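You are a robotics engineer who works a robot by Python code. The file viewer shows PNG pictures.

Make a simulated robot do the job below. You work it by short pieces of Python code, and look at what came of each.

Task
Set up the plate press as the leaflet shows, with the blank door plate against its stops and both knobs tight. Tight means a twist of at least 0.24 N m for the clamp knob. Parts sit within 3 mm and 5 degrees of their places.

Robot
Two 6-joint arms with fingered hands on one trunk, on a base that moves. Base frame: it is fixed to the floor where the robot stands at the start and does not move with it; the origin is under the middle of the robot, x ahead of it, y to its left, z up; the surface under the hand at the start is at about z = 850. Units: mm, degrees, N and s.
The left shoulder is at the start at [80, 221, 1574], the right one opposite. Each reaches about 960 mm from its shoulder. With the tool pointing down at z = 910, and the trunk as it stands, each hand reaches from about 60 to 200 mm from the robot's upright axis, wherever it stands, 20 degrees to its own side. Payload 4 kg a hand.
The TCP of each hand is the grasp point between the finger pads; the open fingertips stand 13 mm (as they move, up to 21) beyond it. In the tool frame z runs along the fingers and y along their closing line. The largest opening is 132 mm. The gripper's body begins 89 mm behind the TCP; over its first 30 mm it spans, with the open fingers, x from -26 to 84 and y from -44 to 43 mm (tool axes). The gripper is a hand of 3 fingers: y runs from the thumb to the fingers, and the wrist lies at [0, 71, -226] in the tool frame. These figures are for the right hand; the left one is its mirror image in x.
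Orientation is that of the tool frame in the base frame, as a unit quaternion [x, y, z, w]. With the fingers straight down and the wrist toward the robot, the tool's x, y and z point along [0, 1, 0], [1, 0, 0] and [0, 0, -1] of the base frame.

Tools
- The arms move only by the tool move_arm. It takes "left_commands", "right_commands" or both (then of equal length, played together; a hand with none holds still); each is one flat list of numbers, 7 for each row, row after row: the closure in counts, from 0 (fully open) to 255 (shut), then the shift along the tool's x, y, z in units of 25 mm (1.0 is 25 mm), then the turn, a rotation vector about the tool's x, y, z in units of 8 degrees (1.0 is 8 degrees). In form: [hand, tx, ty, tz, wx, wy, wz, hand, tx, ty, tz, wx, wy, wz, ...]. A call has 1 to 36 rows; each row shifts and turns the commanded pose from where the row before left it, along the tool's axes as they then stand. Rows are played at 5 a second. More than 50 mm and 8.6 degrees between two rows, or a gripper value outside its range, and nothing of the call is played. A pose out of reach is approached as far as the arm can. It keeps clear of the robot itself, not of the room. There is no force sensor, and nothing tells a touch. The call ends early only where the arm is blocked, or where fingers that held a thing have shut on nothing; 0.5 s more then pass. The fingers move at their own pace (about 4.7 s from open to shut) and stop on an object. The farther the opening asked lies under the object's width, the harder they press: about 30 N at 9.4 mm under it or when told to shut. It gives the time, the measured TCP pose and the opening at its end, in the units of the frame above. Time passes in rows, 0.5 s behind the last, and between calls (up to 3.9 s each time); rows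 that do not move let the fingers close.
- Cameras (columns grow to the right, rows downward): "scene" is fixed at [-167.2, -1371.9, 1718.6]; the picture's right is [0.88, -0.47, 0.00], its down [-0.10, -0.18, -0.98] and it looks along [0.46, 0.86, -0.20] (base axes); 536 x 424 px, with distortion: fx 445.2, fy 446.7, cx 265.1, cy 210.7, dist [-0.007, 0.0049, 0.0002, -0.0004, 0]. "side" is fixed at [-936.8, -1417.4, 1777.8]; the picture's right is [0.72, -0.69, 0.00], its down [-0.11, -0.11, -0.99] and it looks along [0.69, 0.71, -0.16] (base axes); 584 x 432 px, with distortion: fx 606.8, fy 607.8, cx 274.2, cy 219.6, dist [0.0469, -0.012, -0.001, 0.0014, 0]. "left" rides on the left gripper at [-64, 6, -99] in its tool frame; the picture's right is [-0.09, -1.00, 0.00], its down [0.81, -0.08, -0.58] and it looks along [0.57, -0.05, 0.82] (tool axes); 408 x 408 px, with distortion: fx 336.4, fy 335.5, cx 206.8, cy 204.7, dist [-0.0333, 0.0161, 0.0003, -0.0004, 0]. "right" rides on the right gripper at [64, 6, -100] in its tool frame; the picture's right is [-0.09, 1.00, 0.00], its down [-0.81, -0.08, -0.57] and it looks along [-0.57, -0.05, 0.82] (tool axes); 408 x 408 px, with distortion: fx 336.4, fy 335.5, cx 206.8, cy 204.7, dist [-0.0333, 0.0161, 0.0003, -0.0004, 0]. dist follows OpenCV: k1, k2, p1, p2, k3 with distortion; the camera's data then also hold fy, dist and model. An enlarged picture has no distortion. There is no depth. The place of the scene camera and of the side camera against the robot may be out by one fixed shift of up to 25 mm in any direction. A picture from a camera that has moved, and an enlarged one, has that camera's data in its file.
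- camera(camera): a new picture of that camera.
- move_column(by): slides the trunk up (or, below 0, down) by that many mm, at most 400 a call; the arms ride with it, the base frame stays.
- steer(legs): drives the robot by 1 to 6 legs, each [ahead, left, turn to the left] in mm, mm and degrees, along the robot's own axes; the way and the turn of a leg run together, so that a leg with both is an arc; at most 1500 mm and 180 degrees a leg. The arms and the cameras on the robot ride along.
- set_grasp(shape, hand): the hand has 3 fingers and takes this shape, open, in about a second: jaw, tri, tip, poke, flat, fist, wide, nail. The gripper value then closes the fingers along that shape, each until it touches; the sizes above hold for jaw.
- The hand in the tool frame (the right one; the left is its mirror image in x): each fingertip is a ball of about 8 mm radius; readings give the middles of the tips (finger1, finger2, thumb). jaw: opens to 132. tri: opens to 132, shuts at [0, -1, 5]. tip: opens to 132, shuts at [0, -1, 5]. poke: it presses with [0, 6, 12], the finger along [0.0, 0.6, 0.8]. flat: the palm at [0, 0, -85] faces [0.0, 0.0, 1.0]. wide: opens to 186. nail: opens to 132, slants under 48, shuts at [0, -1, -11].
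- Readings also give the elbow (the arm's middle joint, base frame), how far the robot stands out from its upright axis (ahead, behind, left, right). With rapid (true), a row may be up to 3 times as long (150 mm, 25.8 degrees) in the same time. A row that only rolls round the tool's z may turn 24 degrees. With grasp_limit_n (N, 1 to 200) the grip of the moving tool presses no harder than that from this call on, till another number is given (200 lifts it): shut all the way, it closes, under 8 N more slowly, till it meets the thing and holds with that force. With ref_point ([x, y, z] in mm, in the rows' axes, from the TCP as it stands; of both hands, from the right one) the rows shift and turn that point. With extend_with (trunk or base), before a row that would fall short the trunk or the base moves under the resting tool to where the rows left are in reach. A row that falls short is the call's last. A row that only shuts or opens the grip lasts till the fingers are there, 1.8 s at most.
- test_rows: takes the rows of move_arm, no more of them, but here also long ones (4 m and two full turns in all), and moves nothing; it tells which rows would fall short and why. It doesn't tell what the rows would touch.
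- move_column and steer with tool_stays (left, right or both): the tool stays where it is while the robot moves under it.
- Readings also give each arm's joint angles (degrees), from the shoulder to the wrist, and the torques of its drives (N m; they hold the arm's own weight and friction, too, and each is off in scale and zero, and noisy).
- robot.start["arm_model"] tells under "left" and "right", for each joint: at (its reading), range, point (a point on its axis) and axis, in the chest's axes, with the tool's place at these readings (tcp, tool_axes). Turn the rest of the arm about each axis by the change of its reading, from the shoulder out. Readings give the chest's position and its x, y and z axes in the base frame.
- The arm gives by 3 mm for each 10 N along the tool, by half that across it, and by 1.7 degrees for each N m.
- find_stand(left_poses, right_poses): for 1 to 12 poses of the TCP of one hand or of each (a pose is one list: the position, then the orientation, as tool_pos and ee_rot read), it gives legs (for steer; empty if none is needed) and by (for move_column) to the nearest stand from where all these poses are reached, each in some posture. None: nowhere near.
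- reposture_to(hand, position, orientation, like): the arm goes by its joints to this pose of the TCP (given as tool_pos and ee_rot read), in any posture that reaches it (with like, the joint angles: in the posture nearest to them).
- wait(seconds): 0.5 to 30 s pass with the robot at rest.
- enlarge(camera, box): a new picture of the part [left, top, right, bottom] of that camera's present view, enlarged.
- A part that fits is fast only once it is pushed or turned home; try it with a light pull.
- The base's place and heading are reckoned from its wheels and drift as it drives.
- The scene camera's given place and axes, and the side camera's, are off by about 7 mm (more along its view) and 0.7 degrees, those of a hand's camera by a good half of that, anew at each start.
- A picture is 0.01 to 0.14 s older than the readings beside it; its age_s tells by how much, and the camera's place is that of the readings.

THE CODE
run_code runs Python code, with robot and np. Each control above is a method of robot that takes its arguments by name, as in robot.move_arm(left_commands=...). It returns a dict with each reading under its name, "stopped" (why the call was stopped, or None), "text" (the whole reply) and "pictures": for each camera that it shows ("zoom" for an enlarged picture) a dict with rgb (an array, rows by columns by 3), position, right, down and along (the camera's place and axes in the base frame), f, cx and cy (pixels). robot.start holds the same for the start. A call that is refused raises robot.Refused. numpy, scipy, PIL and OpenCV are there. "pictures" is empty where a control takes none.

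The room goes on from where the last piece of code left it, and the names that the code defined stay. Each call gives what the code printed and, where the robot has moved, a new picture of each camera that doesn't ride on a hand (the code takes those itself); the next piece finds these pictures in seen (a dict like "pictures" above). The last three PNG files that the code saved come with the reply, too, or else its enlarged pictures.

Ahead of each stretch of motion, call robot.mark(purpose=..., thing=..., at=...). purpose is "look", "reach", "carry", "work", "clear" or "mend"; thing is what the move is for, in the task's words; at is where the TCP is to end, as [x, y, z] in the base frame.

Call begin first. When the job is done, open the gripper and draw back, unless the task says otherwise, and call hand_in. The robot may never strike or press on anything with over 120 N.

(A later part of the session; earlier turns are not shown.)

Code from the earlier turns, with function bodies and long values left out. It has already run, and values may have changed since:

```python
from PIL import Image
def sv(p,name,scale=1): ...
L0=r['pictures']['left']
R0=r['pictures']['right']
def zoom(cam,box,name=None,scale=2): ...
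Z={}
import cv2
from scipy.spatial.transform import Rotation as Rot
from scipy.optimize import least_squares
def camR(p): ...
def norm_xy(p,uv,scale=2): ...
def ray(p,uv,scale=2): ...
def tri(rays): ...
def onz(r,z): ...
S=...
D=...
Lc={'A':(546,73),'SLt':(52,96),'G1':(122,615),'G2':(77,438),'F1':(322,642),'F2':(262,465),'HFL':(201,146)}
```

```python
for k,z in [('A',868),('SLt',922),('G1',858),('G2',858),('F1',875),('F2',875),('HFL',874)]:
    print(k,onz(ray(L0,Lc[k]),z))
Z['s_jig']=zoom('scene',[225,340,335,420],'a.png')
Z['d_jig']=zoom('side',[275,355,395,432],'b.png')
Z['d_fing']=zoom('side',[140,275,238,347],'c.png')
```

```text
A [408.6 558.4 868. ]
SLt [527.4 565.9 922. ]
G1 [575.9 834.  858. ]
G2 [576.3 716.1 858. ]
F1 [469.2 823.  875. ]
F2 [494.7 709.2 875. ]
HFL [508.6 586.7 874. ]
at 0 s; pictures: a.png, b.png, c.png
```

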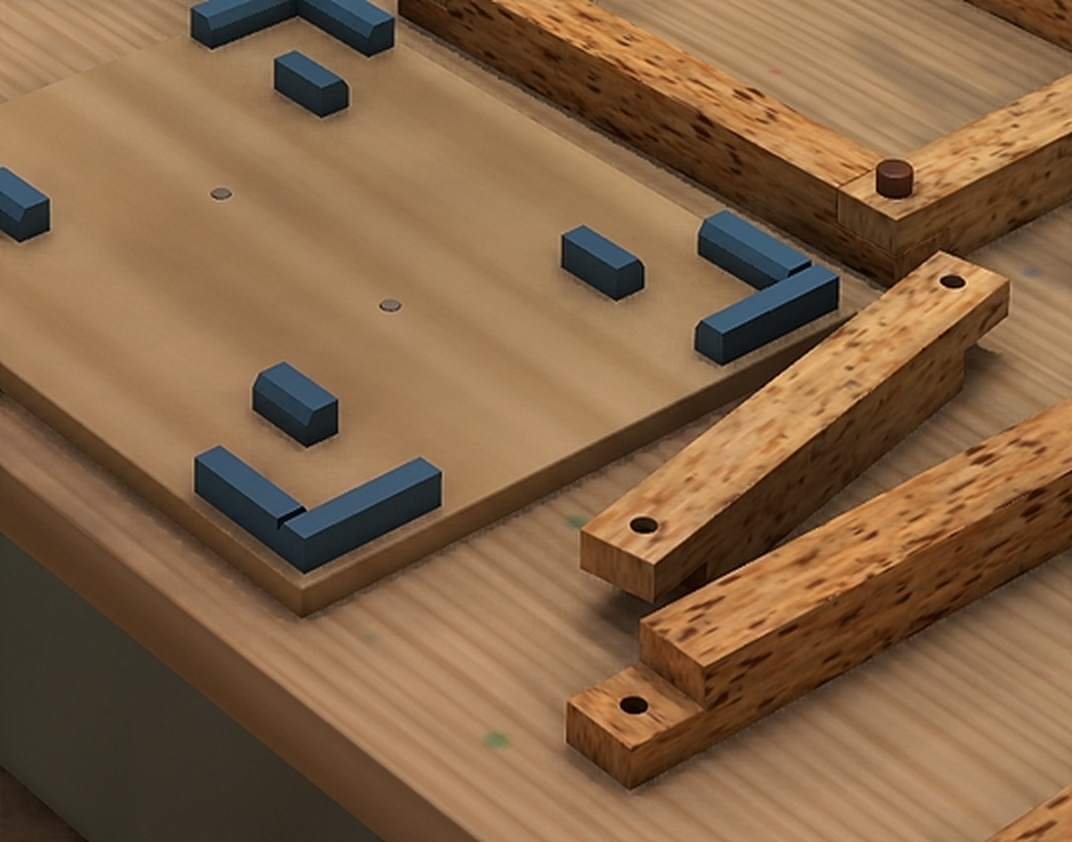

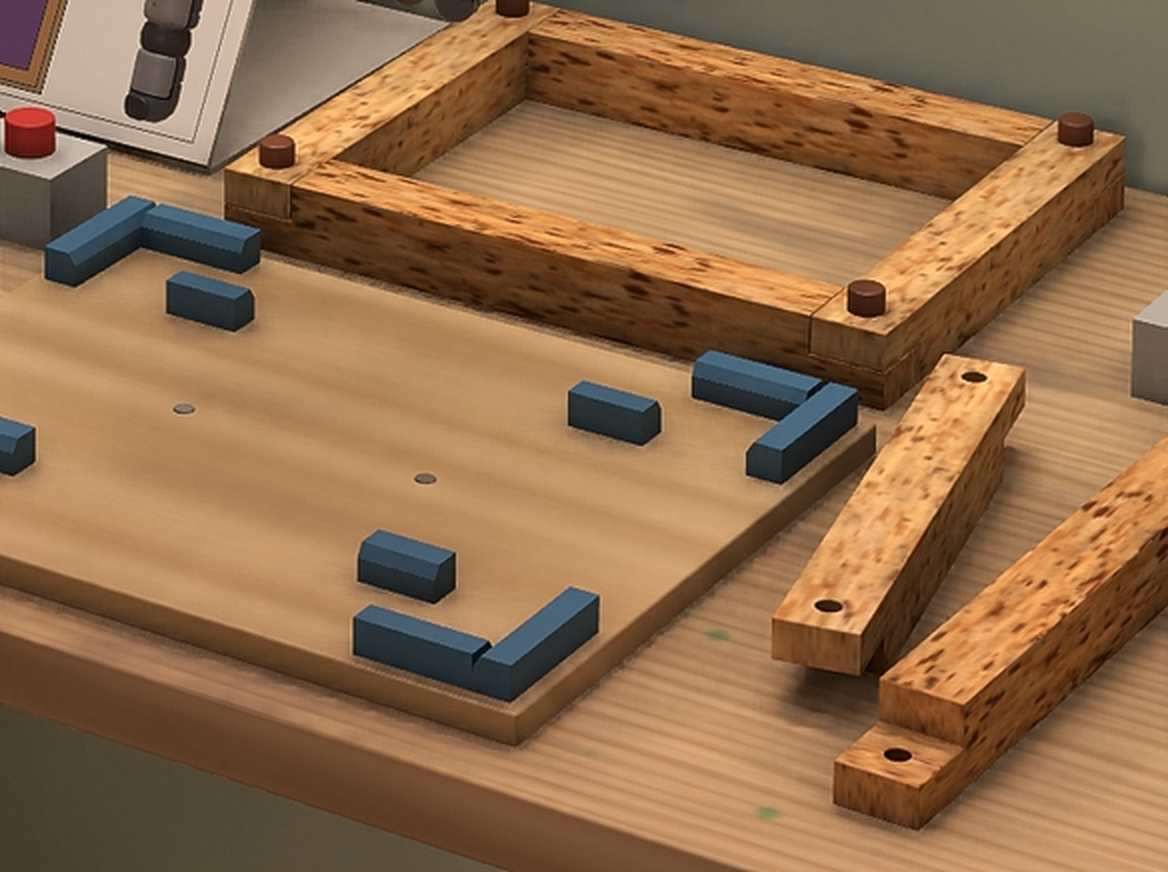

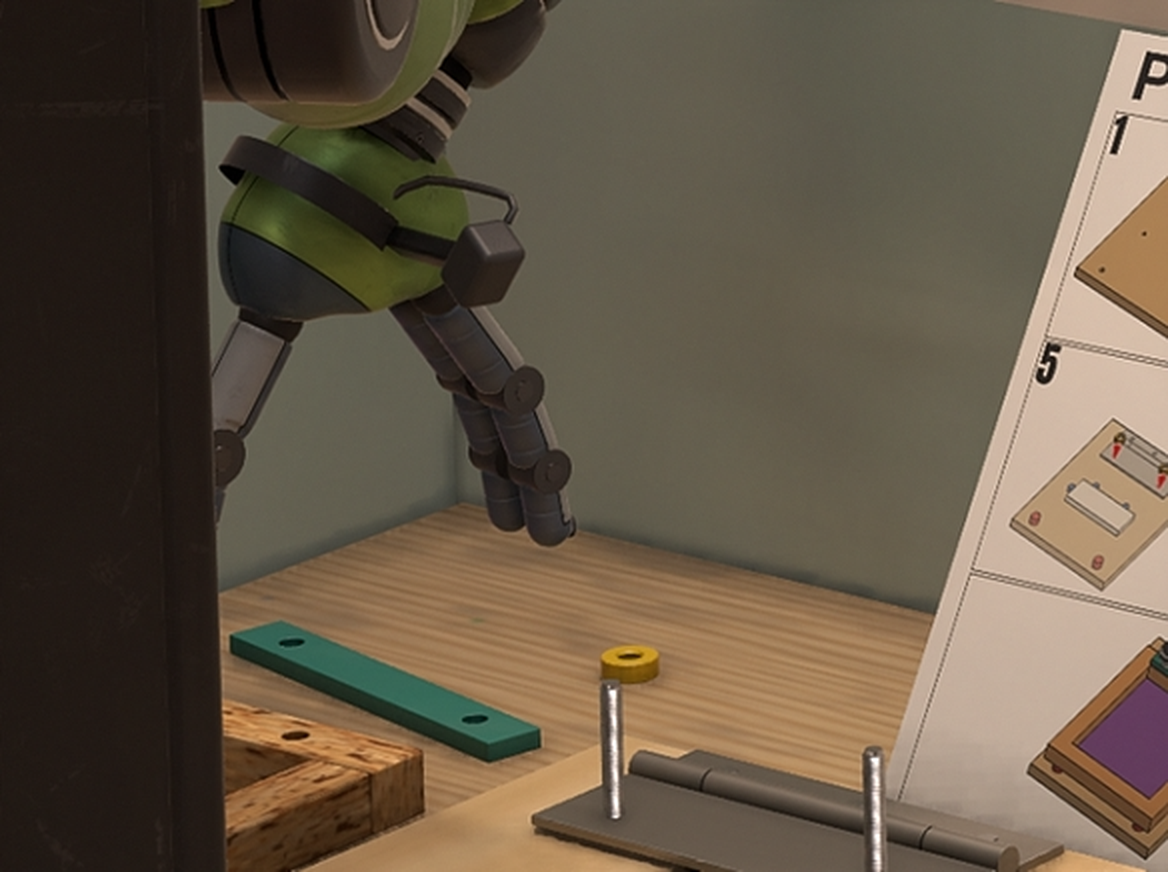

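```python
Z['d_plate']=zoom('side',[370,350,500,425]); Z['s_plate']=zoom('scene',[325,330,445,420])
OBS=[]  # (cam, pic, name, uv, scale, sigma(px of the scaled picture))
def add(cam,pic,d,scale=2,sig=1.5):
    for k,uv in d.items():
        OBS.append(dict(cam=cam,R=camR(pic),o=np.array(pic['position'],float),k=k,n=norm_xy(pic,uv,scale),s=sig/(pic['f']*scale)))
add('scene',Z['s_board'],S); add('side',Z['d_board'],D); add('left',L0,Lc)
add('right',R0,{'J1':(230,204),'J2':(334,431),'W3':(377,709),'W4':(725,605),'W5':(326,741)})
add('scene',Z['s_jig'],{'J1':(221,194),'J2':(390,305),'W3':(644,525),'W4':(953,282),'W5':(634,705)})
add('side',Z['d_jig'],{'J1':(184,409),'J2':(425,478),'W3':(828,606),'W4':(974,377),'W5':(897,755)})
add('scene',Z['s_rack'],{'b1':(527,251),'b2':(594,290),'b3':(664,329),'r2':(829,410),'RkFL':(446,265),'RkFR':(823,486),'RkBR':(914,453)})
add('side',Z['d_rack'],{'b1':(418,264),'b2':(521,291),'b3':(627,319),'r1':(742,336),'r2':(870,370),'RkFL':(323,290),'RkFR':(896,445),'RkBR':(964,406)})
add('scene',Z['s_rack'],{'r1':(741,361)},sig=3)
add('scene',Z['s_plate'],{'P1':(287,271),'P2':(361,225),'P3':(658,355),'P4':(587,408),'Y2':(751,421),'P4b':(587,433),'Q1':(162,299),'Q2':(225,266),'Q3':(651,487),'Q4':(589,526),'Q4b':(585,598),'q1':(242,288),'q4':(563,455)})
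add('side',Z['d_plate'],{'P2':(320,310),'P3':(657,380),'P4':(619,434),'Y2':(766,424),'Q1':(196,385),'Q2':(237,351),'Q3':(734,474),'Q4':(699,512),'Q4b':(696,585),'q1':(276,362),'q4':(651,455)})
add('side',Z['d_fing'],{'lf1':(546,524),'lf2':(507,511)},sig=4)
add('scene',Z['s_left'],{'lf1':(960,131),'lt':(592,183)},sig=4)
add('side',Z['d_rack'],{'rt':(1024,350)},sig=5); add('scene',Z['s_rack'],{'rt':(770,448)},sig=5)
st=robot.start
def tipw(st,h,i): return np.array(st[h+'_tool_pos'])+Rot.from_quat(st[h+'_ee_rot']).apply(st[h+'_fingertips'][i])
KNOWN={'lf1':(tipw(st,'left',0),0.7),'lf2':(tipw(st,'left',1),0.7),'lt':(tipw(st,'left',2),0.7),'rt':(tipw(st,'right',2),0.7)}
SAMEZ=[['A','B','C','RL','RR','BcT'],['J1','J2'],['W1','W2','W3','W4'],['G1','G2'],['F1','F2'],['K1','K2'],['SLt','SRt'],['SLb','SRb','HFL','HFR'],['b1','b2','b3'],['r1','r2'],['P1','P2','P3','P4'],['Y1','Y2'],['BcB','P4b','Q4b'],['Q1','Q2','Q3','Q4'],['RkFL','RkFR','RkBR']]
CAMS=['scene','side','left','right']
PT={}; CAL={c:np.zeros(6) for c in CAMS}
def corr(cam,R,o,c=None):
    c=CAL[cam] if c is None else c
    return R@Rot.from_rotvec(np.radians(c[3:])).as_matrix(), o+R@c[:3]
EXTRA=[]
def bundle(verbose=True):
    names=sorted({o['k'] for o in OBS}); idx={k:i for i,k in enumerate(names)}
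    X0=[]
    for k in names:
        if k in PT: X0.append(PT[k]); continue
        rs=[]
        for o in OBS:
            if o['k']==k:
                R,oo=corr(o['cam'],o['R'],o['o']); d=R@np.r_[o['n'],1]; rs.append((oo,d/np.linalg.norm(d)))
        X0.append(onz(rs[-1],880))
    x0=np.r_[np.concatenate([CAL[c] for c in CAMS]),np.zeros(3),np.ravel(X0)]
    ci=np.array([CAMS.index(o['cam']) for o in OBS]); ki=np.array([idx[o['k']] for o in OBS])
    Rs=np.array([o['R'] for o in OBS]); os_=np.array([o['o'] for o in OBS]); ns=np.array([o['n'] for o in OBS]); ss=np.array([o['s'] for o in OBS])
    Rsc={c:camR(st['pictures'][c]) for c in ['scene','side']}
    def res(x,full=False):
        C=x[:24].reshape(4,6); sh=x[24:27]; X=x[27:].reshape(-1,3)
        dR=Rot.from_rotvec(np.radians(C[:,3:])).as_matrix()
        q=np.einsum('nji,nj->ni',Rs,X[ki]-os_)-C[ci,:3]
        q=np.einsum('nji,nj->ni',dR[ci],q)
        e=(q[:,:2]/q[:,2:]-ns)/ss[:,None]
        if full: return e
        out=[e.ravel()]
        for i,c in enumerate(CAMS):
            if i<2: out+= [(Rsc[c]@C[i,:3]-sh)/7, C[i,3:]/0.5]
            else: out+=[C[i,:3]/2.5,C[i,3:]/0.3]
        out.append(sh/13)
        for k,(p,s) in KNOWN.items():
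            if k in idx: out.append((X[idx[k]]-p)/s)
        for g in SAMEZ:
            zz=np.array([X[idx[k],2] for k in g if k in idx])
            if len(zz)>1: out.append((zz-zz.mean())/0.15)
        for f in EXTRA: out.append(np.atleast_1d(f(lambda k:X[idx[k]])))
        return np.concatenate(out)
    s=least_squares(res,x0,loss='soft_l1',f_scale=2.0)
    x=s.x
    for i,c in enumerate(CAMS): CAL[c]=x[6*i:6*i+6]
    X=x[27:].reshape(-1,3)
    cov=np.linalg.pinv(s.jac.T@s.jac); sd=np.sqrt(np.diag(cov))
    global SD
    SD={k:sd[27+3*i:30+3*i] for k,i in idx.items()}
    for k in names: PT[k]=X[idx[k]]
    e=res(x,True)
    print('rms',np.sqrt((e**2).mean()),'shift',x[24:27])
    for i,c in enumerate(CAMS): print(c,np.round(CAL[c],2).tolist(),np.round(sd[6*i:6*i+6],2).tolist())
    for o,ee in zip(OBS,e):
        if np.abs(ee).max()>2.5: print('  big',o['cam'],o['k'],ee)
    if verbose:
        for k in (names if verbose is True else verbose): print(k,PT[k],SD[k])
bundle()
```

```text
rms 0.30292776408655264 shift [21.4  2.8  2.1]
scene [18.7, -6.64, 11.32, -0.04, 0.65, -0.44] [4.9, 5.07, 7.48, 0.13, 0.15, 0.14]
side [15.3, -3.81, 20.4, 0.01, 0.25, 0.07] [6.8, 5.68, 8.47, 0.13, 0.17, 0.1]
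left [-0.67, 2.45, -2.78, -0.11, -0.01, 0.11] [1.53, 1.75, 1.76, 0.24, 0.23, 0.21]
right [-0.01, 0.87, -0.02, -0.02, 0.02, 0.03] [1.7, 1.94, 1.43, 0.24, 0.24, 0.2]
A [408.3 559.7 869.1] [1.3 2.2 1.2]
B [449.5 531.  869.1] [1.4 2.3 1.2]
BcB [316.1 336.4 852.4] [1.5 2.5 1.5]
BcT [316.6 336.5 869.1] [1.3 2.1 1.2]
C [464.9 453.  869.1] [1.3 2.2 1.2]
F1 [470.4 829.5 875.3] [1.7 3.6 1.5]
F2 [496.2 712.9 875.3] [1.6 2.8 1.5]
G1 [578.4 838.2 859.5] [2.2 3.7 1.6]
G2 [578.1 718.7 859.5] [1.9 3.  1.6]
HFL [510.1 588.2 874.5] [1.4 2.3 1.3]
HFR [543.6 423.6 874.5] [1.5 2.2 1.3]
J1 [526.7 -29.1 863.5] [1.5 1.8 1.3]
J2 [ 546.4 -126.3  863.5] [1.7 1.9 1.3]
K1 [509.4 196.1 875.5] [1.5 2.1 1.4]
K2 [436.6 140.9 875.5] [1.5 2.1 1.4]
P1 [ 878.8 -226.3  863.1] [3.4 3.3 1.9]
P2 [ 931.1 -212.1  863.1] [3.7 3.2 1.8]
P3 [ 968.4 -345.1  863.1] [4.  3.4 1.8]
P4 [ 914.9 -360.4  863.1] [3.8 3.4 1.8]
P4b [ 916.2 -360.4  852.4] [3.6 3.3 1.5]
Q1 [ 798.8 -243.6  881.3] [2.9 2.8 1.6]
Q2 [ 837.3 -235.9  881.3] [3.1 2.9 1.6]
Q3 [ 876.5 -431.1  881.3] [3.5 3.3 1.6]
Q4 [ 838.4 -438.6  881.3] [3.4 3.2 1.6]
Q4b [ 838.8 -438.8  852.4] [3.4 3.2 1.5]
RL [298.3 546.4 869.1] [1.4 2.9 1.2]
RR [331.7 380.  869.1] [1.3 2.1 1.2]
RkBR [646.3 128.  881.7] [1.8 2.  1.3]
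RkFL [563.2 344.8 881.7] [1.5 2.2 1.3]
RkFR [607.8 120.4 881.7] [1.7 2.  1.3]
SLb [529.5 566.6 874.5] [1.6 2.5 1.3]
SLt [529.3 567.  923.1] [1.4 2.2 1.2]
SRb [553.7 450.  874.5] [1.5 2.2 1.3]
SRt [553.2 450.6 923.1] [1.6 2.4 1.2]
W1 [359.4 221.1 881.2] [1.4 2.1 1.3]
W2 [539.7 279.8 881.2] [1.4 2.  1.3]
W3 [ 542.5 -304.8  881.2] [2.  2.4 1.3]
W4 [ 717.8 -232.9  881.2] [2.1 2.3 1.3]
W5 [ 502.6 -363.3  866. ] [2.1 2.6 1.5]
Y1 [662.  736.1 859.3] [2.6 4.  1.8]
Y2 [ 970.4 -392.2  859.3] [4.2 3.5 1.8]
b1 [587.2 324.5 890.1] [1.6 2.1 1.3]
b2 [595.5 282.5 890.1] [1.6 2.1 1.3]
b3 [604.2 240.7 890.1] [1.6 2.1 1.3]
lf1 [516.4 583.6 980.9] [0.7 0.7 0.6]
lf2 [516.7 606.9 980.5] [0.7 0.7 0.7]
lt [367.7 594.8 980.7] [0.7 0.7 0.7]
q1 [ 822.1 -264.1  890.2] [3.4 3.2 2. ]
q4 [ 852.5 -410.   889.7] [3.9 3.5 2.1]
r1 [613.6 196.4 894.3] [2.  2.4 1.4]
r2 [623.6 147.7 894.3] [1.8 2.3 1.4]
rt [513.7 -27.7 982.6] [0.7 0.7 0.7]
at 0 s; pictures: 020_zoom.png, 021_zoom.png
```

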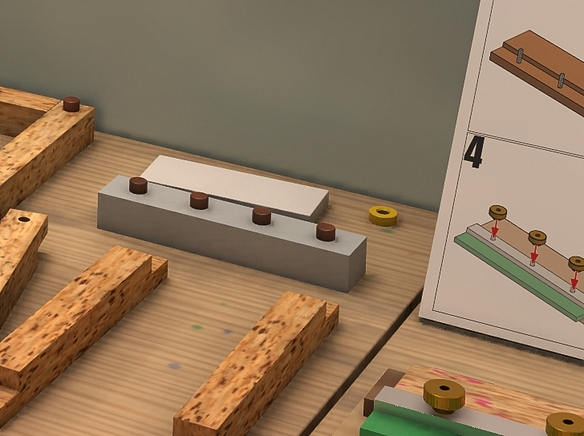

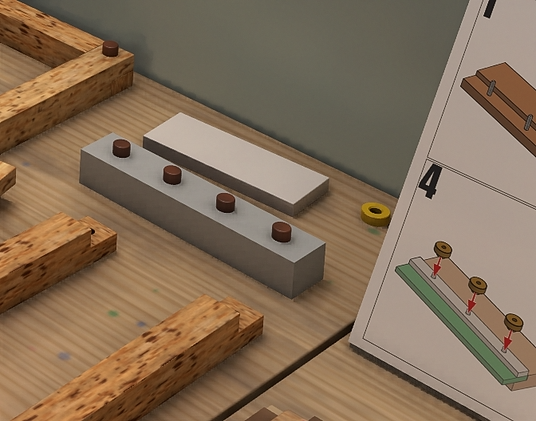

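```python
AM=st['arm_model']; JI=[0,1,3,4,5,6]
def _mk(h):
    m=AM[h]; ax=np.array(m['axis'],float)[JI]; ax/=np.linalg.norm(ax,axis=1)[:,None]
    M=np.array(m['tool_axes'],float).T; u,s,vt=np.linalg.svd(M)
    return dict(ax=ax,pt=np.array(m['point'],float)[JI],at=np.array(m['at'])[JI],rg=np.array(m['range'],float)[JI],tcp=np.array(m['tcp']),R=u@vt)
KM={h:_mk(h) for h in ['left','right']}
def rotm(a,t):
    K=np.array([[0,-a[2],a[1]],[a[2],0,-a[0]],[-a[1],a[0],0]]); return np.eye(3)+np.sin(t)*K+(1-np.cos(t))*K@K
def fk(h,q):
    m=KM[h]; R=np.eye(3); t=np.zeros(3); axs=[];pts=[]
    for i in range(6):
        axs.append(R@m['ax'][i]); pts.append(R@m['pt'][i]+t)
        Ri=rotm(m['ax'][i],np.radians(q[i]-m['at'][i])); ti=m['pt'][i]-Ri@m['pt'][i]
        t=R@ti+t; R=R@Ri
    return R@m['tcp']+t,R@m['R'],np.array(axs),np.array(pts)
CH0=(np.array(st['chest position']),np.array(st['chest axes']).T)
def ik(h,p,R,q0,ch=CH0,it=40):
    pc=ch[1].T@(np.array(p,float)-ch[0]); Rc=ch[1].T@R; q=np.array(q0,float)
    for _ in range(it):
        x,Rr,axs,pts=fk(h,q)
        e=np.r_[pc-x,200*Rot.from_matrix(Rc@Rr.T).as_rotvec()]
        if np.linalg.norm(e)<0.05: return q
        J=np.vstack([np.cross(axs,x-pts).T,200*axs.T])
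        dq=np.linalg.solve(J.T@J+25*np.eye(6),J.T@e); dq=np.degrees(dq); mx=np.abs(dq).max()
        q+=dq*min(1,25/mx)
    return None
def margin(h,q):
    rg=KM[h]['rg']; return float(np.minimum(q-rg[:,0],rg[:,1]-q).min())
R_DOWN=np.array([[0,1,0],[1,0,0],[0,0,-1]],float).T
def Rd(yaw): return Rot.from_euler('z',yaw,degrees=True).as_matrix()@R_DOWN   # tool y heading = yaw
def ikall(h,p,R,ch=CH0):
    out=[]
    q=ik(h,p,R,KM[h]['at']+np.array([0,0,20,10,40,30]),ch,80)
    if q is None: return []
    for qq in (q,q*np.array([1,1,1,1,-1,1])+np.array([0,0,0,180,0,180])):
        qq=ik(h,p,R,qq,ch)
        if qq is None: continue
        qq=(qq+180)%360-180
        out.append((margin(h,qq),qq))
    return sorted(out,key=lambda a:a[1][4])
for h,k in [('left','b1'),('left','C'),('right','b1'),('right','C')]:
    print(h,k)
    for yaw in range(-180,180,30):
        print('  ',yaw,[(round(m),np.round(q).astype(int).tolist()) for m,q in ikall(h,PT[k]+[0,0,10],Rd(yaw))])
```

```text
left b1
   -180 [(12, [13, 12, 69, 13, -43, 160]), (-3, [14, 12, 69, -167, 43, -20])]
   -150 [(23, [9, 13, 68, -19, -45, -149]), (3, [9, 13, 68, 161, 45, 31])]
   -120 [(55, [5, 17, 62, -38, -60, -111]), (22, [5, 17, 62, 142, 60, 69])]
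   -90 [(38, [4, 24, 52, -41, -77, -84]), (25, [4, 24, 52, 139, 77, 96])]
   -60 [(26, [5, 33, 36, -35, -89, -58]), (20, [5, 33, 36, 144, 89, 122])]
   -30 []
   0 []
   30 []
   60 []
   90 [(28, [19, 31, 40, 37, -87, 64]), (21, [19, 31, 40, -143, 87, -117])]
   120 [(42, [19, 22, 55, 41, -73, 89]), (25, [19, 22, 55, -139, 73, -91])]
   150 [(53, [17, 16, 64, 35, -56, 119]), (19, [17, 16, 64, -145, 56, -61])]
left C
   -180 [(42, [37, 4, 76, 30, -50, 130]), (14, [37, 4, 76, -150, 50, -50])]
   -150 [(-6, [31, 2, 78, 1, -40, 178]), (-15, [31, 2, 78, -179, 40, -2])]
   -120 [(39, [26, 3, 76, -28, -49, -133]), (12, [26, 3, 76, 152, 49, 47])]
   -90 [(48, [23, 8, 71, -40, -67, -100]), (24, [23, 8, 71, 140, 67, 80])]
   -60 [(30, [22, 14, 62, -40, -85, -75]), (24, [22, 15, 62, 140, 85, 105])]
   -30 [(17, [24, 21, 52, -32, -98, -51]), (16, [24, 21, 52, 148, 98, 129])]
   0 [(9, [27, 27, 43, -18, -106, -26]), (2, [27, 27, 43, 162, 106, 154])]
   30 [(7, [31, 29, 39, -1, -108, -1]), (-15, [31, 29, 39, 179, 108, 179])]
   60 [(9, [35, 27, 42, 16, -106, 24]), (0, [35, 27, 42, -164, 106, -156])]
   90 [(16, [38, 22, 51, 31, -99, 50]), (15, [38, 22, 51, -149, 99, -130])]
   120 [(29, [40, 15, 61, 39, -86, 74]), (23, [40, 15, 61, -141, 86, -106])]
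   150 [(47, [40, 9, 70, 40, -68, 98]), (24, [40, 9, 70, -140, 68, -82])]
right b1
   -180 []
   -150 []
   -120 []
   -90 []
   -60 []
   -30 []
   0 []
   30 []
   60 []
   90 []
   120 []
   150 []
right C
   -180 []
   -150 []
   -120 []
   -90 []
   -60 []
   -30 []
   0 []
   30 []
   60 []
   90 []
   120 []
   150 []
at 0 s; pictures: none, as the robot has not moved
```

```python
def cpose(cam,p): return corr(cam,camR(p),np.array(p['position'],float))
def cray(cam,p,uv,scale=2):
    R,o=cpose(cam,p); d=R@np.r_[norm_xy(p,uv,scale),1]; return o,d/np.linalg.norm(d)
def proj(cam,p,X,scale=1):
    R,o=cpose(cam,p); X=np.asarray(X,float); q=(X-o)@R; x=q[...,0]/q[...,2]; y=q[...,1]/q[...,2]
    if p.get('dist') is not None:
        k1,k2,p1,p2,k3=p['dist']; r2=x*x+y*y; g=1+k1*r2+k2*r2*r2
        x,y=x*g+2*p1*x*y+p2*(r2+2*x*x),y*g+p1*(r2+2*y*y)+2*p2*x*y
    return (np.stack([x*p['f']+p['cx'],y*p.get('fy',p['f'])+p['cy']],-1)+0.5)*scale-0.5
ang=lambda a,b: np.degrees(np.arctan2(*(PT[a]-PT[b])[1::-1]))
print([round(ang(a,b)-90,2) for a,b in [('SLb','SRb'),('RL','RR'),('B','C'),('HFL','HFR'),('RkFL','RkFR'),('J1','J2'),('Q1','Q4'),('P1','P4'),('P2','P3'),('F1','F2'),('G1','G2')]])
TH=11.35; RB=Rot.from_euler('z',TH,degrees=True).as_matrix()
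toB=lambda X: np.asarray(X,float)@RB
frB=lambda X: np.asarray(X,float)@RB.T
for k in PT: print(k,toB(PT[k]),end='; ')
Z['s_all']=zoom('scene',[105,235,305,385]); Z['s_all2']=zoom('scene',[230,275,430,424])
def topview(cam,p,u0,u1,v0,v1,z,res=1.0):
    U,V=np.meshgrid(np.arange(u1,u0,-res),np.arange(v1,v0,-res),indexing='ij')
    X=frB(np.stack([U,V,np.full_like(U,z)],-1)); uv=proj(cam,p,X).astype(np.float32)
    return cv2.remap(np.asarray(p['rgb']).astype(np.uint8),uv[...,0],uv[...,1],cv2.INTER_CUBIC)
a=topview('scene',Z['s_all'],300,950,-700,850,865); b=topview('scene',Z['s_all2'],300,950,-700,850,865)
m=np.where(a.sum(2,keepdims=True)>0,a,b).copy()
for u in range(300,951,100): cv2.line(m,(0,950-u),(1550,950-u),(255,255,255),1); cv2.putText(m,str(u),(0,950-u),0,0.5,(255,255,0))
for v in range(-700,851,100): cv2.line(m,(850-v,0),(850-v,650),(255,255,255),1); cv2.putText(m,str(v),(850-v,12),0,0.5,(255,255,0))
Image.fromarray(m).save('a.png')
zoom('scene',[0,200,280,424],'b.png'); zoom('side',[0,200,310,432],'c.png')
```

```text
[np.float64(11.72), np.float64(11.35), np.float64(11.18), np.float64(11.51), np.float64(11.27), np.float64(11.41), np.float64(11.49), np.float64(15.06), np.float64(15.67), np.float64(12.46), np.float64(-0.15)]
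A [510.5 468.4 869.1]; B [545.2 432.1 869.1]; BcB [376.1 267.6 852.4]; BcT [376.6 267.6 869.1]; C [545.  352.6 869.1]; F1 [624.5 720.7 875.3]; F2 [626.8 601.3 875.3]; G1 [732.  708.  859.5]; G2 [708.2 590.9 859.5]; HFL [615.9 476.4 874.5]; HFR [616.3 308.4 874.5]; J1 [ 510.7 -132.2  863.5]; J2 [ 510.8 -231.4  863.5]; K1 [538.   92.1 875.5]; K2 [455.7  52.2 875.5]; P1 [ 817.1 -394.8  863.1]; P2 [ 871.1 -391.2  863.1]; P3 [ 881.5 -528.9  863.1]; P4 [ 826.1 -533.4  863.1]; P4b [ 827.3 -533.6  852.4]; Q1 [ 735.2 -396.1  881.3]; Q2 [ 774.5 -396.1  881.3]; Q3 [ 774.5 -595.1  881.3]; Q4 [ 735.7 -595.   881.3]; Q4b [ 736.  -595.2  852.4]; RL [400.  477.  869.1]; RR [400.  307.3 869.1]; RkBR [658.8  -1.7 881.7]; RkFL [620.  227.2 881.7]; RkFR [619.7  -1.5 881.7]; SLb [630.6 451.3 874.5]; SLt [630.5 451.8 923.1]; SRb [631.4 332.2 874.5]; SRt [631.1 332.9 923.1]; W1 [395.9 146.1 881.2]; W2 [584.2 168.1 881.2]; W3 [ 471.9 -405.6  881.2]; W4 [ 657.9 -369.6  881.2]; W5 [ 421.3 -455.2  866. ]; Y1 [794.  591.4 859.3]; Y2 [ 874.2 -575.5  859.3]; b1 [639.6 202.6 890.1]; b2 [639.5 159.8 890.1]; b3 [639.7 117.1 890.1]; lf1 [621.1 470.6 980.9]; lf2 [626.  493.4 980.5]; lt [477.6 510.8 980.7]; q1 [ 754.1 -420.8  890.2]; q4 [ 755.1 -569.8  889.7]; r1 [640.3  71.8 894.3]; r2 [640.4  22.1 894.3]; rt [ 498.3 -128.2  982.6];
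at 0 s; pictures: a.png, b.png, c.png
```

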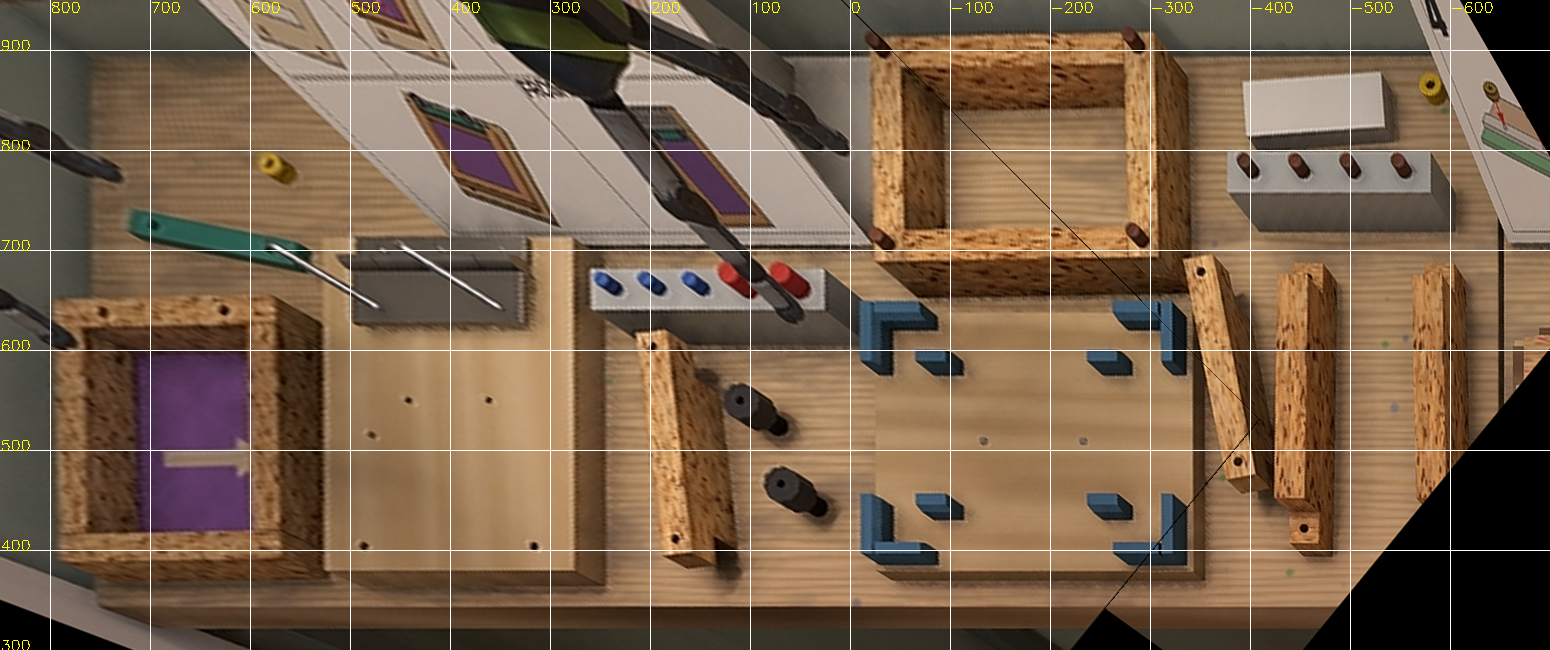

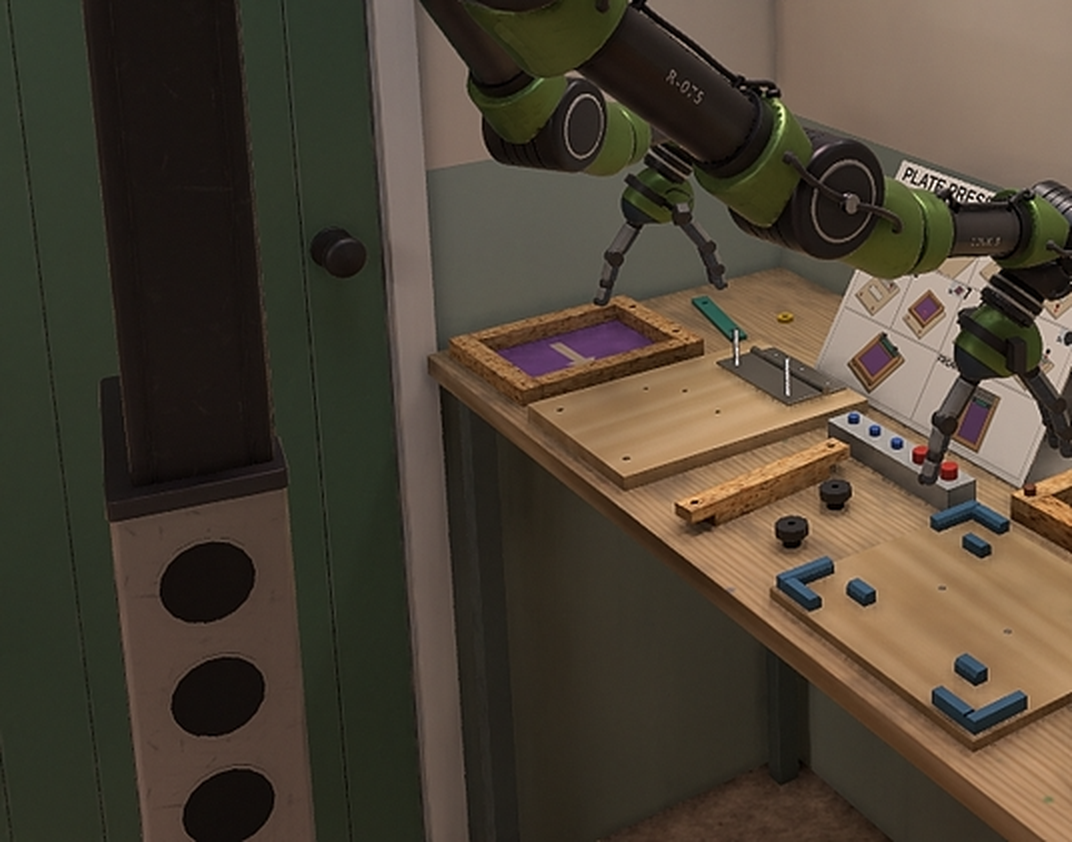

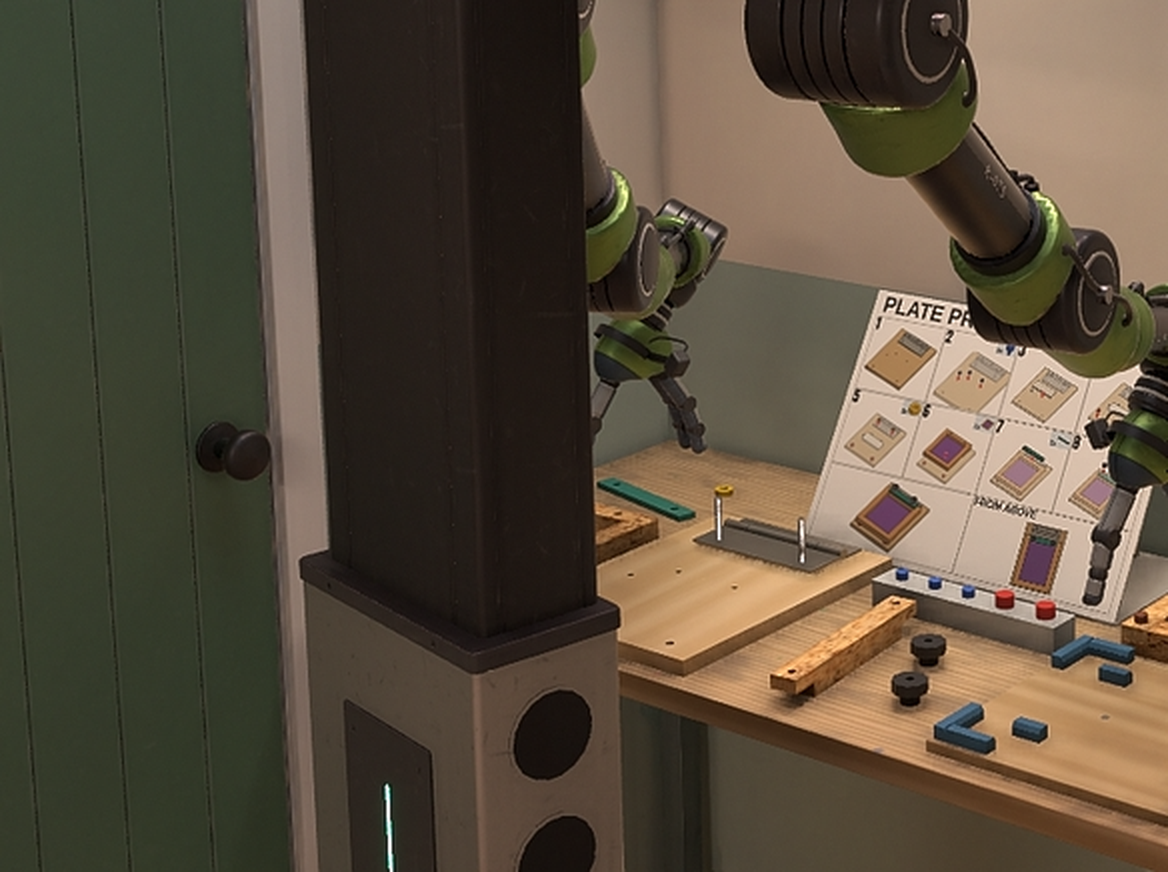

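```python
Z['d_lf']=zoom('side',[205,265,315,375]); 
def ctri(*a): 
    x,e=tri([cray(*r) for r in a]); return toB(x),e
zs=zoom('scene',[215,240,305,310]); zd=zoom('side',[215,275,310,340])
print('leaflet TL',ctri(('scene',zs,(266,38)),('side',zd,(234,59))))
print('leaflet BR',ctri(('scene',Z['s_rack'],(1055,478)),('side',Z['d_rack'],(1088,428))))
print('leaflet2 BL',ctri(('scene',Z['s_plate'],(699,686)),('side',Z['d_plate'],(838,632))))
print('leaflet2 TL',ctri(('scene',st['pictures']['scene'],(435,314),1),('side',st['pictures']['side'],(480,321),1)))
for uv in [(270,145),(795,398)]: print('back edge',toB(onz(cray('scene',Z['s_plate'],uv),852)))
for uv in [(200,262),(868,422)]: print('back edge',toB(onz(cray('side',Z['d_plate'],uv),852)))
for uv in [(225,592),(462,503),(930,610)]: print('left/back edge',toB(onz(cray('side',Z['d_fing'],uv),852)))
for uv in [(106,306),(337,466),(909,306),(657,167),(633,198),(174,292)]: print('frame',toB(onz(cray('scene',Z['s_left'],uv),875.3)))
print('wall corner',ctri(('scene',st['pictures']['scene'],(201,150),1),('side',st['pictures']['side'],(171,165),1)))
LAST=dict(st); CMD={h:[np.array(st[h+'_tool_pos'],float),Rot.from_quat(st[h+'_ee_rot']).as_matrix(),0.0] for h in ['left','right']}
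def RBd(yawB): return Rd(yawB+TH)
def chest(): return (np.array(LAST['chest position']),np.array(LAST['chest axes']).T)
def meas(h): return np.array(LAST[h+'_tool_pos'],float),Rot.from_quat(LAST[h+'_ee_rot']).as_matrix()
for k in ['b1','b2','b3','A','B','C']:
    for dz in (5,60): print(k,[(round(m),np.round(q).astype(int).tolist()) for m,q in ikall('left',PT[k]+[0,0,dz],RBd(-90))][:1],end=' ')
    print()
```

```text
leaflet TL (array([ 863.9,  406.5, 1115.9]), [0.0, 0.0])
leaflet BR (array([713.9, -13.1, 858.8]), [0.8, 0.8])
leaflet2 BL (array([ 717.8, -653.7,  857.1]), [0.6, 0.6])
leaflet2 TL (array([ 866.9, -652. , 1114.9]), [0.0, 0.0])
back edge [ 912.4 -310.4  852. ]
back edge [ 913.1 -571.2  852. ]
back edge [ 914.8 -319.7  852. ]
back edge [ 915.1 -603.2  852. ]
left/back edge [776.3 787.9 852. ]
left/back edge [911.1 788.5 852. ]
left/back edge [916.2 545.4 852. ]
frame [378.9 763.1 875.3]
frame [384.  547.2 875.3]
frame [641.2 553.1 875.3]
frame [636.9 769.7 875.3]
frame [610.2 740.9 875.3]
frame [407.4 760.4 875.3]
wall corner (array([ 925.1,  826. , 1565. ]), [19.4, 19.4])
b1 [(34, [4, 28, 45, -40, -81, -73])] b1 [(24, [4, 24, 61, -40, -91, -81])] 
b2 [(32, [-1, 30, 41, -39, -83, -69])] b2 [(22, [-1, 25, 58, -39, -93, -77])] 
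b3 [(31, [-5, 33, 36, -38, -84, -64])] b3 [(21, [-5, 27, 55, -38, -94, -72])] 
A [(52, [38, 12, 65, -40, -63, -102])] A [(44, [38, 9, 78, -37, -71, -109])] 
B [(49, [32, 15, 61, -41, -66, -97])] B [(41, [32, 12, 74, -39, -74, -104])] 
C [(42, [22, 11, 66, -41, -73, -90])] C [(34, [22, 8, 79, -40, -81, -97])]
at 0 s; pictures: 026_zoom.png, 027_zoom.png, 028_zoom.png
```

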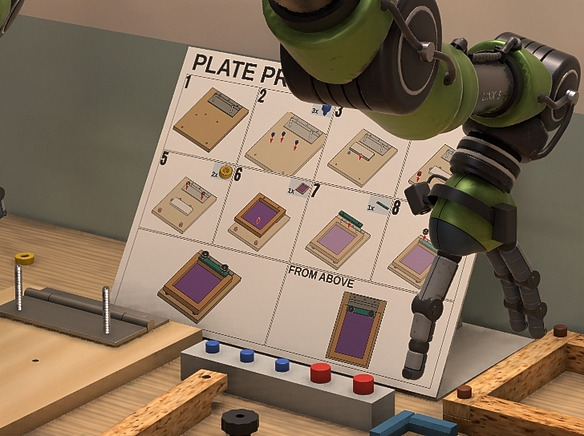

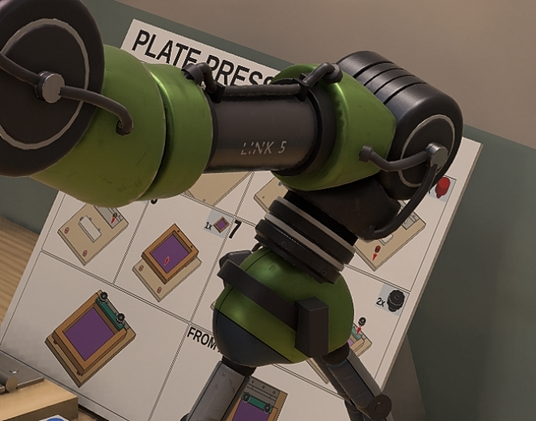

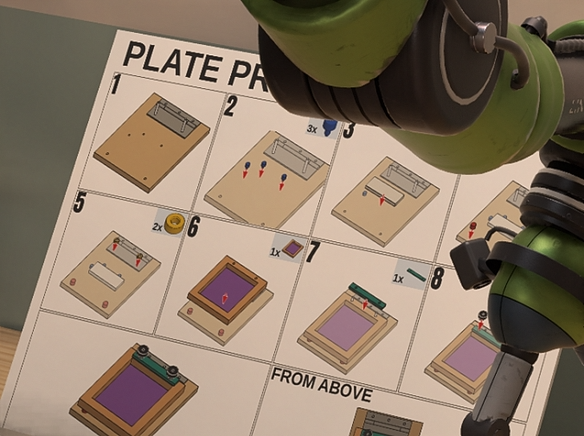

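```python
from scipy.spatial.transform import Slerp
def dense(p0,R0,wps,blend):
    P=[np.array(p0,float)]+[np.array(w[0],float) for w in wps]; Rs=[R0]
    for w in wps: Rs.append(w[1] if w[1] is not None else Rs[-1])
    sl=Slerp(np.arange(len(P)),Rot.from_matrix(Rs)); P=np.array(P); n=len(P)-1
    ts=np.linspace(0,n,n*200+1); pos=lambda t: np.array([np.interp(t,np.arange(n+1),P[:,j]) for j in range(3)]).T
    X=pos(ts)
    for i in range(1,n):
        l0=np.linalg.norm(P[i]-P[i-1]); l1=np.linalg.norm(P[i+1]-P[i])
        if blend<=0 or min(l0,l1)<1e-6: continue
        a=min(0.5,blend/l0); b=min(0.5,blend/l1); m=(ts>=i-a)&(ts<=i+b); s=((ts[m]-(i-a))/(a+b))[:,None]
        X[m]=(1-s)**2*pos(i-a)+2*s*(1-s)*P[i]+s**2*pos(i+b)
    return X,sl(ts)
def poses(h,wps,v=40,w=7.5,blend=25,n=None,start=None):
    p0,R0=(CMD[h][:2] if start is None else start)
    X,Rs=dense(p0,R0,wps,blend)
    c=np.r_[0,np.cumsum(np.maximum(np.linalg.norm(np.diff(X,axis=0),axis=1)/v,np.degrees((Rs[:-1].inv()*Rs[1:]).magnitude())/w))]
    T=c[-1]
    def wt(n): return np.minimum(1,np.minimum(np.arange(1,n+1)/2.0,np.arange(n,0,-1)/2.5))
    if n is None:
        n=1
        while wt(n).sum()<T: n+=1
    s=np.cumsum(wt(n)); s=s/s[-1]*T
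    ii=np.clip(np.searchsorted(c,s-1e-9),0,len(c)-1); ii[-1]=len(c)-1
    return [(X[i],Rs[int(i)].as_matrix()) for i in ii]
def rows(h,ps,g=None):
    p,R,g0=CMD[h]; out=[]
    gs=[g0]*len(ps) if g is None else ([g]*len(ps) if np.isscalar(g) else g)
    for (p1,R1),gg in zip(ps,gs):
        out+= [float(gg)]+list(R.T@(p1-p)/25)+list(np.degrees(Rot.from_matrix(R.T@R1).as_rotvec())/8); p,R=p1,R1
    return [round(float(x),5) for x in out],[p,R,float(gs[-1])]
def rep(h):
    p,R=meas(h); e=np.degrees(Rot.from_matrix(RB.T@R@CMD[h][1].T@RB).as_rotvec())
    print(h,'t',LAST['time'],'B',toB(p),'err',toB(p-CMD[h][0]),'rot',np.round(e,2).tolist(),'w',LAST[h+'_gripper_width'],'stop',LAST['stopped'])
    print('    tips',LAST[h+'_fingertips'],'q',LAST[h+'_joint angles'],'tq',LAST[h+'_joint torques'],'ch',LAST['chest position'])
def upd(r):
    LAST.update({k:v for k,v in r.items() if k!='pictures'}); return r
def play(d,quiet=False,**kw):
    args={};new={}
    for h,(ps,g) in d.items(): args[h+'_commands'],new[h]=rows(h,ps,g)
    r=upd(robot.move_arm(**args,**kw))
    for h in d:
        CMD[h]=new[h]
        if not quiet or r['stopped']: rep(h)
    if r['stopped']: print(r['text'])
    return r
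def test(d):
    args={h+'_commands':rows(h,ps,g)[0] for h,(ps,g) in d.items()}
    r=robot.test_rows(**args); print(r['text']); return r
def go(h,wps,g=None,v=40,w=7.5,blend=25,n=None,quiet=False,**kw): return play({h:(poses(h,wps,v,w,blend,n),g)},quiet,**kw)
def grip(h,g,n=1,**kw): return play({h:([tuple(CMD[h][:2])]*n,g)},**kw)
cnt=lambda wd: 255*(1-wd/132.)
def mark(purpose,thing,at): robot.mark(purpose=purpose,thing=thing,at=[round(float(x),1) for x in at])
def cam(h,name=None,scale=2):
    p=robot.camera(camera=h)['pictures'][h]
    if name: sv(p,name,scale)
    return p
ps=poses('left',[(frB([560,385,975]),RBd(-60))]); print(len(ps)); test({'left':(ps,cnt(28))})
mark('reach','blue stop',PT['b1']+[0,0,5])
r=play({'left':(ps,cnt(28))}); print(r['text'])
L1=cam('left','a.png')
```

```text
8
every row is in reach
left fingertips at the last pose, as now bent (base frame): [[512.0, 422.0, 971.0], [530.0, 438.0, 971.0], [423.0, 542.0, 972.0]]
left t 2.2 B [558.9 386.2 975.4] err [-1.1  1.2  0.4] rot [-0.0, -0.0, -0.02] w 24.6 stop None
    tips [[-12.1, 19.9, 5.6], [12.4, 19.9, 4.9], [-0.3, -19.1, 2.6]] q [26.0, 16.3, 0.0, 76.3, -39.4, -101.8, -79.8] tq [-1.21, 14.1, -1.16, 8.04, -0.45, -0.02, 0.07] ch [4.6, 2.1, 1573.4]
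time: 2.2
left_tool_pos: [472.0, 488.6, 975.4]
left_ee_rot: [0.936, 0.353, 0.0, 0.0]
left_gripper_width: 24.6
left_shape: jaw
left_fingertips: [[-12.1, 19.9, 5.6], [12.4, 19.9, 4.9], [-0.3, -19.1, 2.6]]
left_joint angles: [26.0, 16.3, 0.0, 76.3, -39.4, -101.8, -79.8]
left_joint torques: [-1.21, 14.1, -1.16, 8.04, -0.45, -0.02, 0.07]
left_elbow: [206.1, 283.5, 1223.4]
right_tool_pos: [589.3, -27.8, 986.5]
right_ee_rot: [0.708, 0.707, 0.0, -0.001]
right_gripper_width: 132.0
right_shape: jaw
right_fingertips: [[12.3, 73.7, 4.7], [-11.8, 73.8, 5.2], [0.1, -75.5, 3.9]]
right_joint angles: [-18.5, 42.6, 0.0, 35.1, 13.0, -115.6, 20.1]
right_joint torques: [-1.34, 21.23, 0.3, 6.68, 0.32, -0.4, 0.29]
right_elbow: [348.4, -133.9, 1322.9]
left joints allow a turn about the tool's z of: [90.0, -20.0]
trunk travel left (down, up): [-826.0, 14.0]
robot x, y, heading: [2.5, 1.6, 0.0]
stands out: [723.0, 290.0, 543.0, 310.0]
chest position: [4.6, 2.1, 1573.4]
chest axes: [[1.0, 0.0, -0.0031], [0.0, 1.0, -0.0011], [0.0031, 0.0011, 1.0]]
at 2 s; pictures: scene, side, a.png
```

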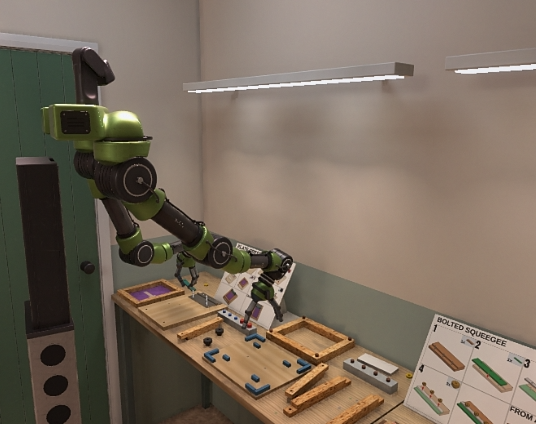

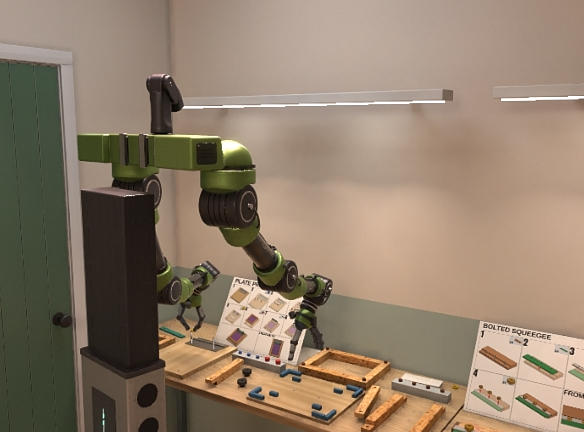

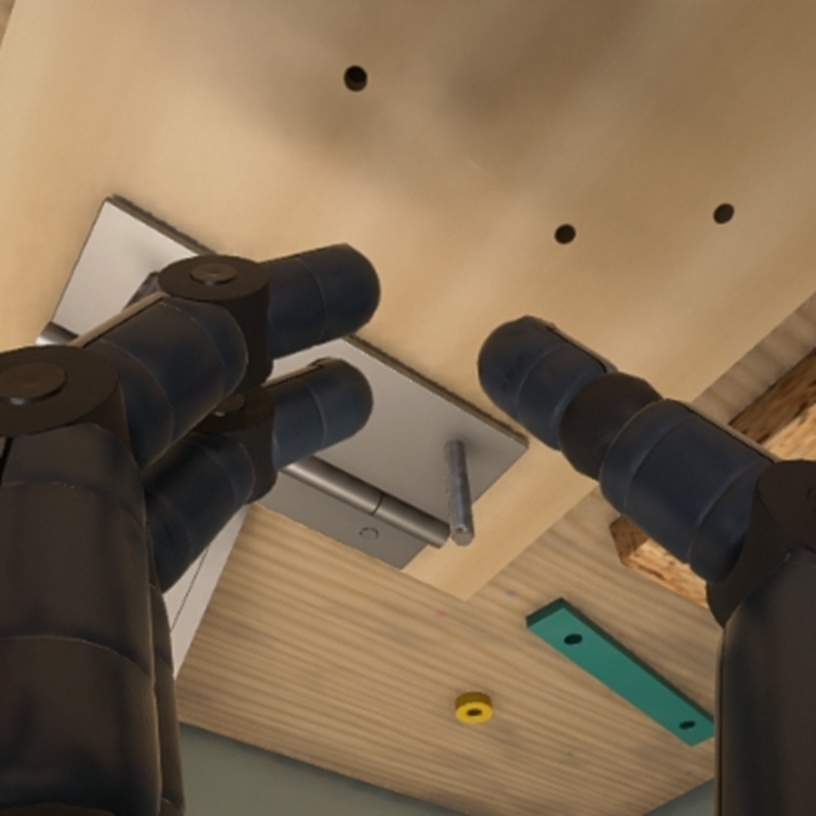

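```python
def zat(camn,X,half=None,name=None,scale=2,pic=None):
    p=pic if pic is not None else robot.camera(camera=camn)['pictures'][camn]
    H,W=p['rgb'].shape[:2]; u,v=proj(camn,p,X)
    hw=(W/12 if half is None else half); hh=hw*H/W
    u=np.clip(u,hw,W-hw); v=np.clip(v,hh,H-hh)
    return zoom(camn,[int(round(u-hw)),int(round(v-hh)),int(round(u+hw)),int(round(v+hh))],name,scale)
def darkblob(z,uv,rad):
    g=np.asarray(z['rgb']).astype(float).sum(2); g=cv2.GaussianBlur(g,(0,0),1.0); H,W=g.shape
    Y,X=np.mgrid[:H,:W]; d=np.hypot(X-uv[0],Y-uv[1]); m=d<rad
    lo=np.percentile(g[m],2); hi=np.median(g[m&(d>rad*0.7)]); th=lo+(hi-lo)*0.6
    n,lab,stt,cen=cv2.connectedComponentsWithStats(((g<th)&m).astype(np.uint8))
    i=1+np.argmax(stt[1:,4]); c=max(cv2.findContours((lab==i).astype(np.uint8),cv2.RETR_EXTERNAL,cv2.CHAIN_APPROX_NONE)[0],key=len)
    (cx,cy),(a,b),an=cv2.fitEllipse(c); return np.array([cx,cy]),(a+1,b+1,an)
def hole(camn,k,pic=None,addit=True,sig=2.0,dia=7):
    z=zat(camn,PT[k],pic=pic); uv=proj(camn,z,PT[k]); R,o=cpose(camn,z); dep=((PT[k]-o)@R)[2]
    c,e=darkblob(z,uv,z['f']*(dia*0.5+5)/dep)
    print(k,'off px',c-uv,'dia',np.round(np.array(e[:2])*dep/z['f'],2).tolist(),'B',toB(onz(cray(camn,z,c,1),PT[k][2])))
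    if addit: add(camn,z,{k:c},1,sig)
    return z,c
for k in 'ABC': z,c=hole('left',k,L1)
sv(z,'c.png',1)
add('left',L1,{'SLt':(462,539),'HFL':(526,446),'HFR':(107,201),'G2':(573,639),'G1':(687,725),'Y1':(474,712)},sig=2)
bundle(['A','B','C','b1','SLt','Y1'])
zat('scene',meas('left')[0]+[0,0,40],name='a.png'); zat('side',meas('left')[0]+[0,0,40],name='b.png');
```

```text
A off px [ 9.9 -4. ] dia [5.78, 7.54] B [509.6 469.  869.1]
B off px [12.4 -8.3] dia [6.19, 7.09] B [543.8 432.6 869.1]
C off px [12.2 -7. ] dia [6.62, 7.46] B [543.8 353.2 869.1]
rms 0.3257791659824254 shift [19.5  1.3  4.2]
scene [18.49, -7.85, 8.81, -0.07, 0.67, -0.38] [4.66, 4.58, 6.48, 0.12, 0.14, 0.13]
side [14.33, -6.29, 16.73, -0.04, 0.28, 0.11] [6.33, 5.21, 7.06, 0.12, 0.16, 0.09]
left [-1.85, 3.01, -2.26, -0.27, 0.17, 0.21] [0.9, 0.96, 0.82, 0.18, 0.17, 0.16]
right [-0.19, 0.84, 0.12, -0.01, 0.01, 0.05] [1.64, 1.84, 1.4, 0.23, 0.24, 0.2]
A [408.5 561.2 868.6] [0.5 0.5 0.9]
B [449.3 532.1 868.6] [0.5 0.6 0.9]
C [464.9 454.1 868.6] [0.5 0.5 0.9]
b1 [587.4 325.3 889.5] [1.2 1.7 1.1]
SLt [529.8 568.4 922.7] [0.8 0.7 1. ]
Y1 [662.5 737.4 858.6] [1.9 2.7 1.5]
at 2 s; pictures: c.png, a.png, b.png
```

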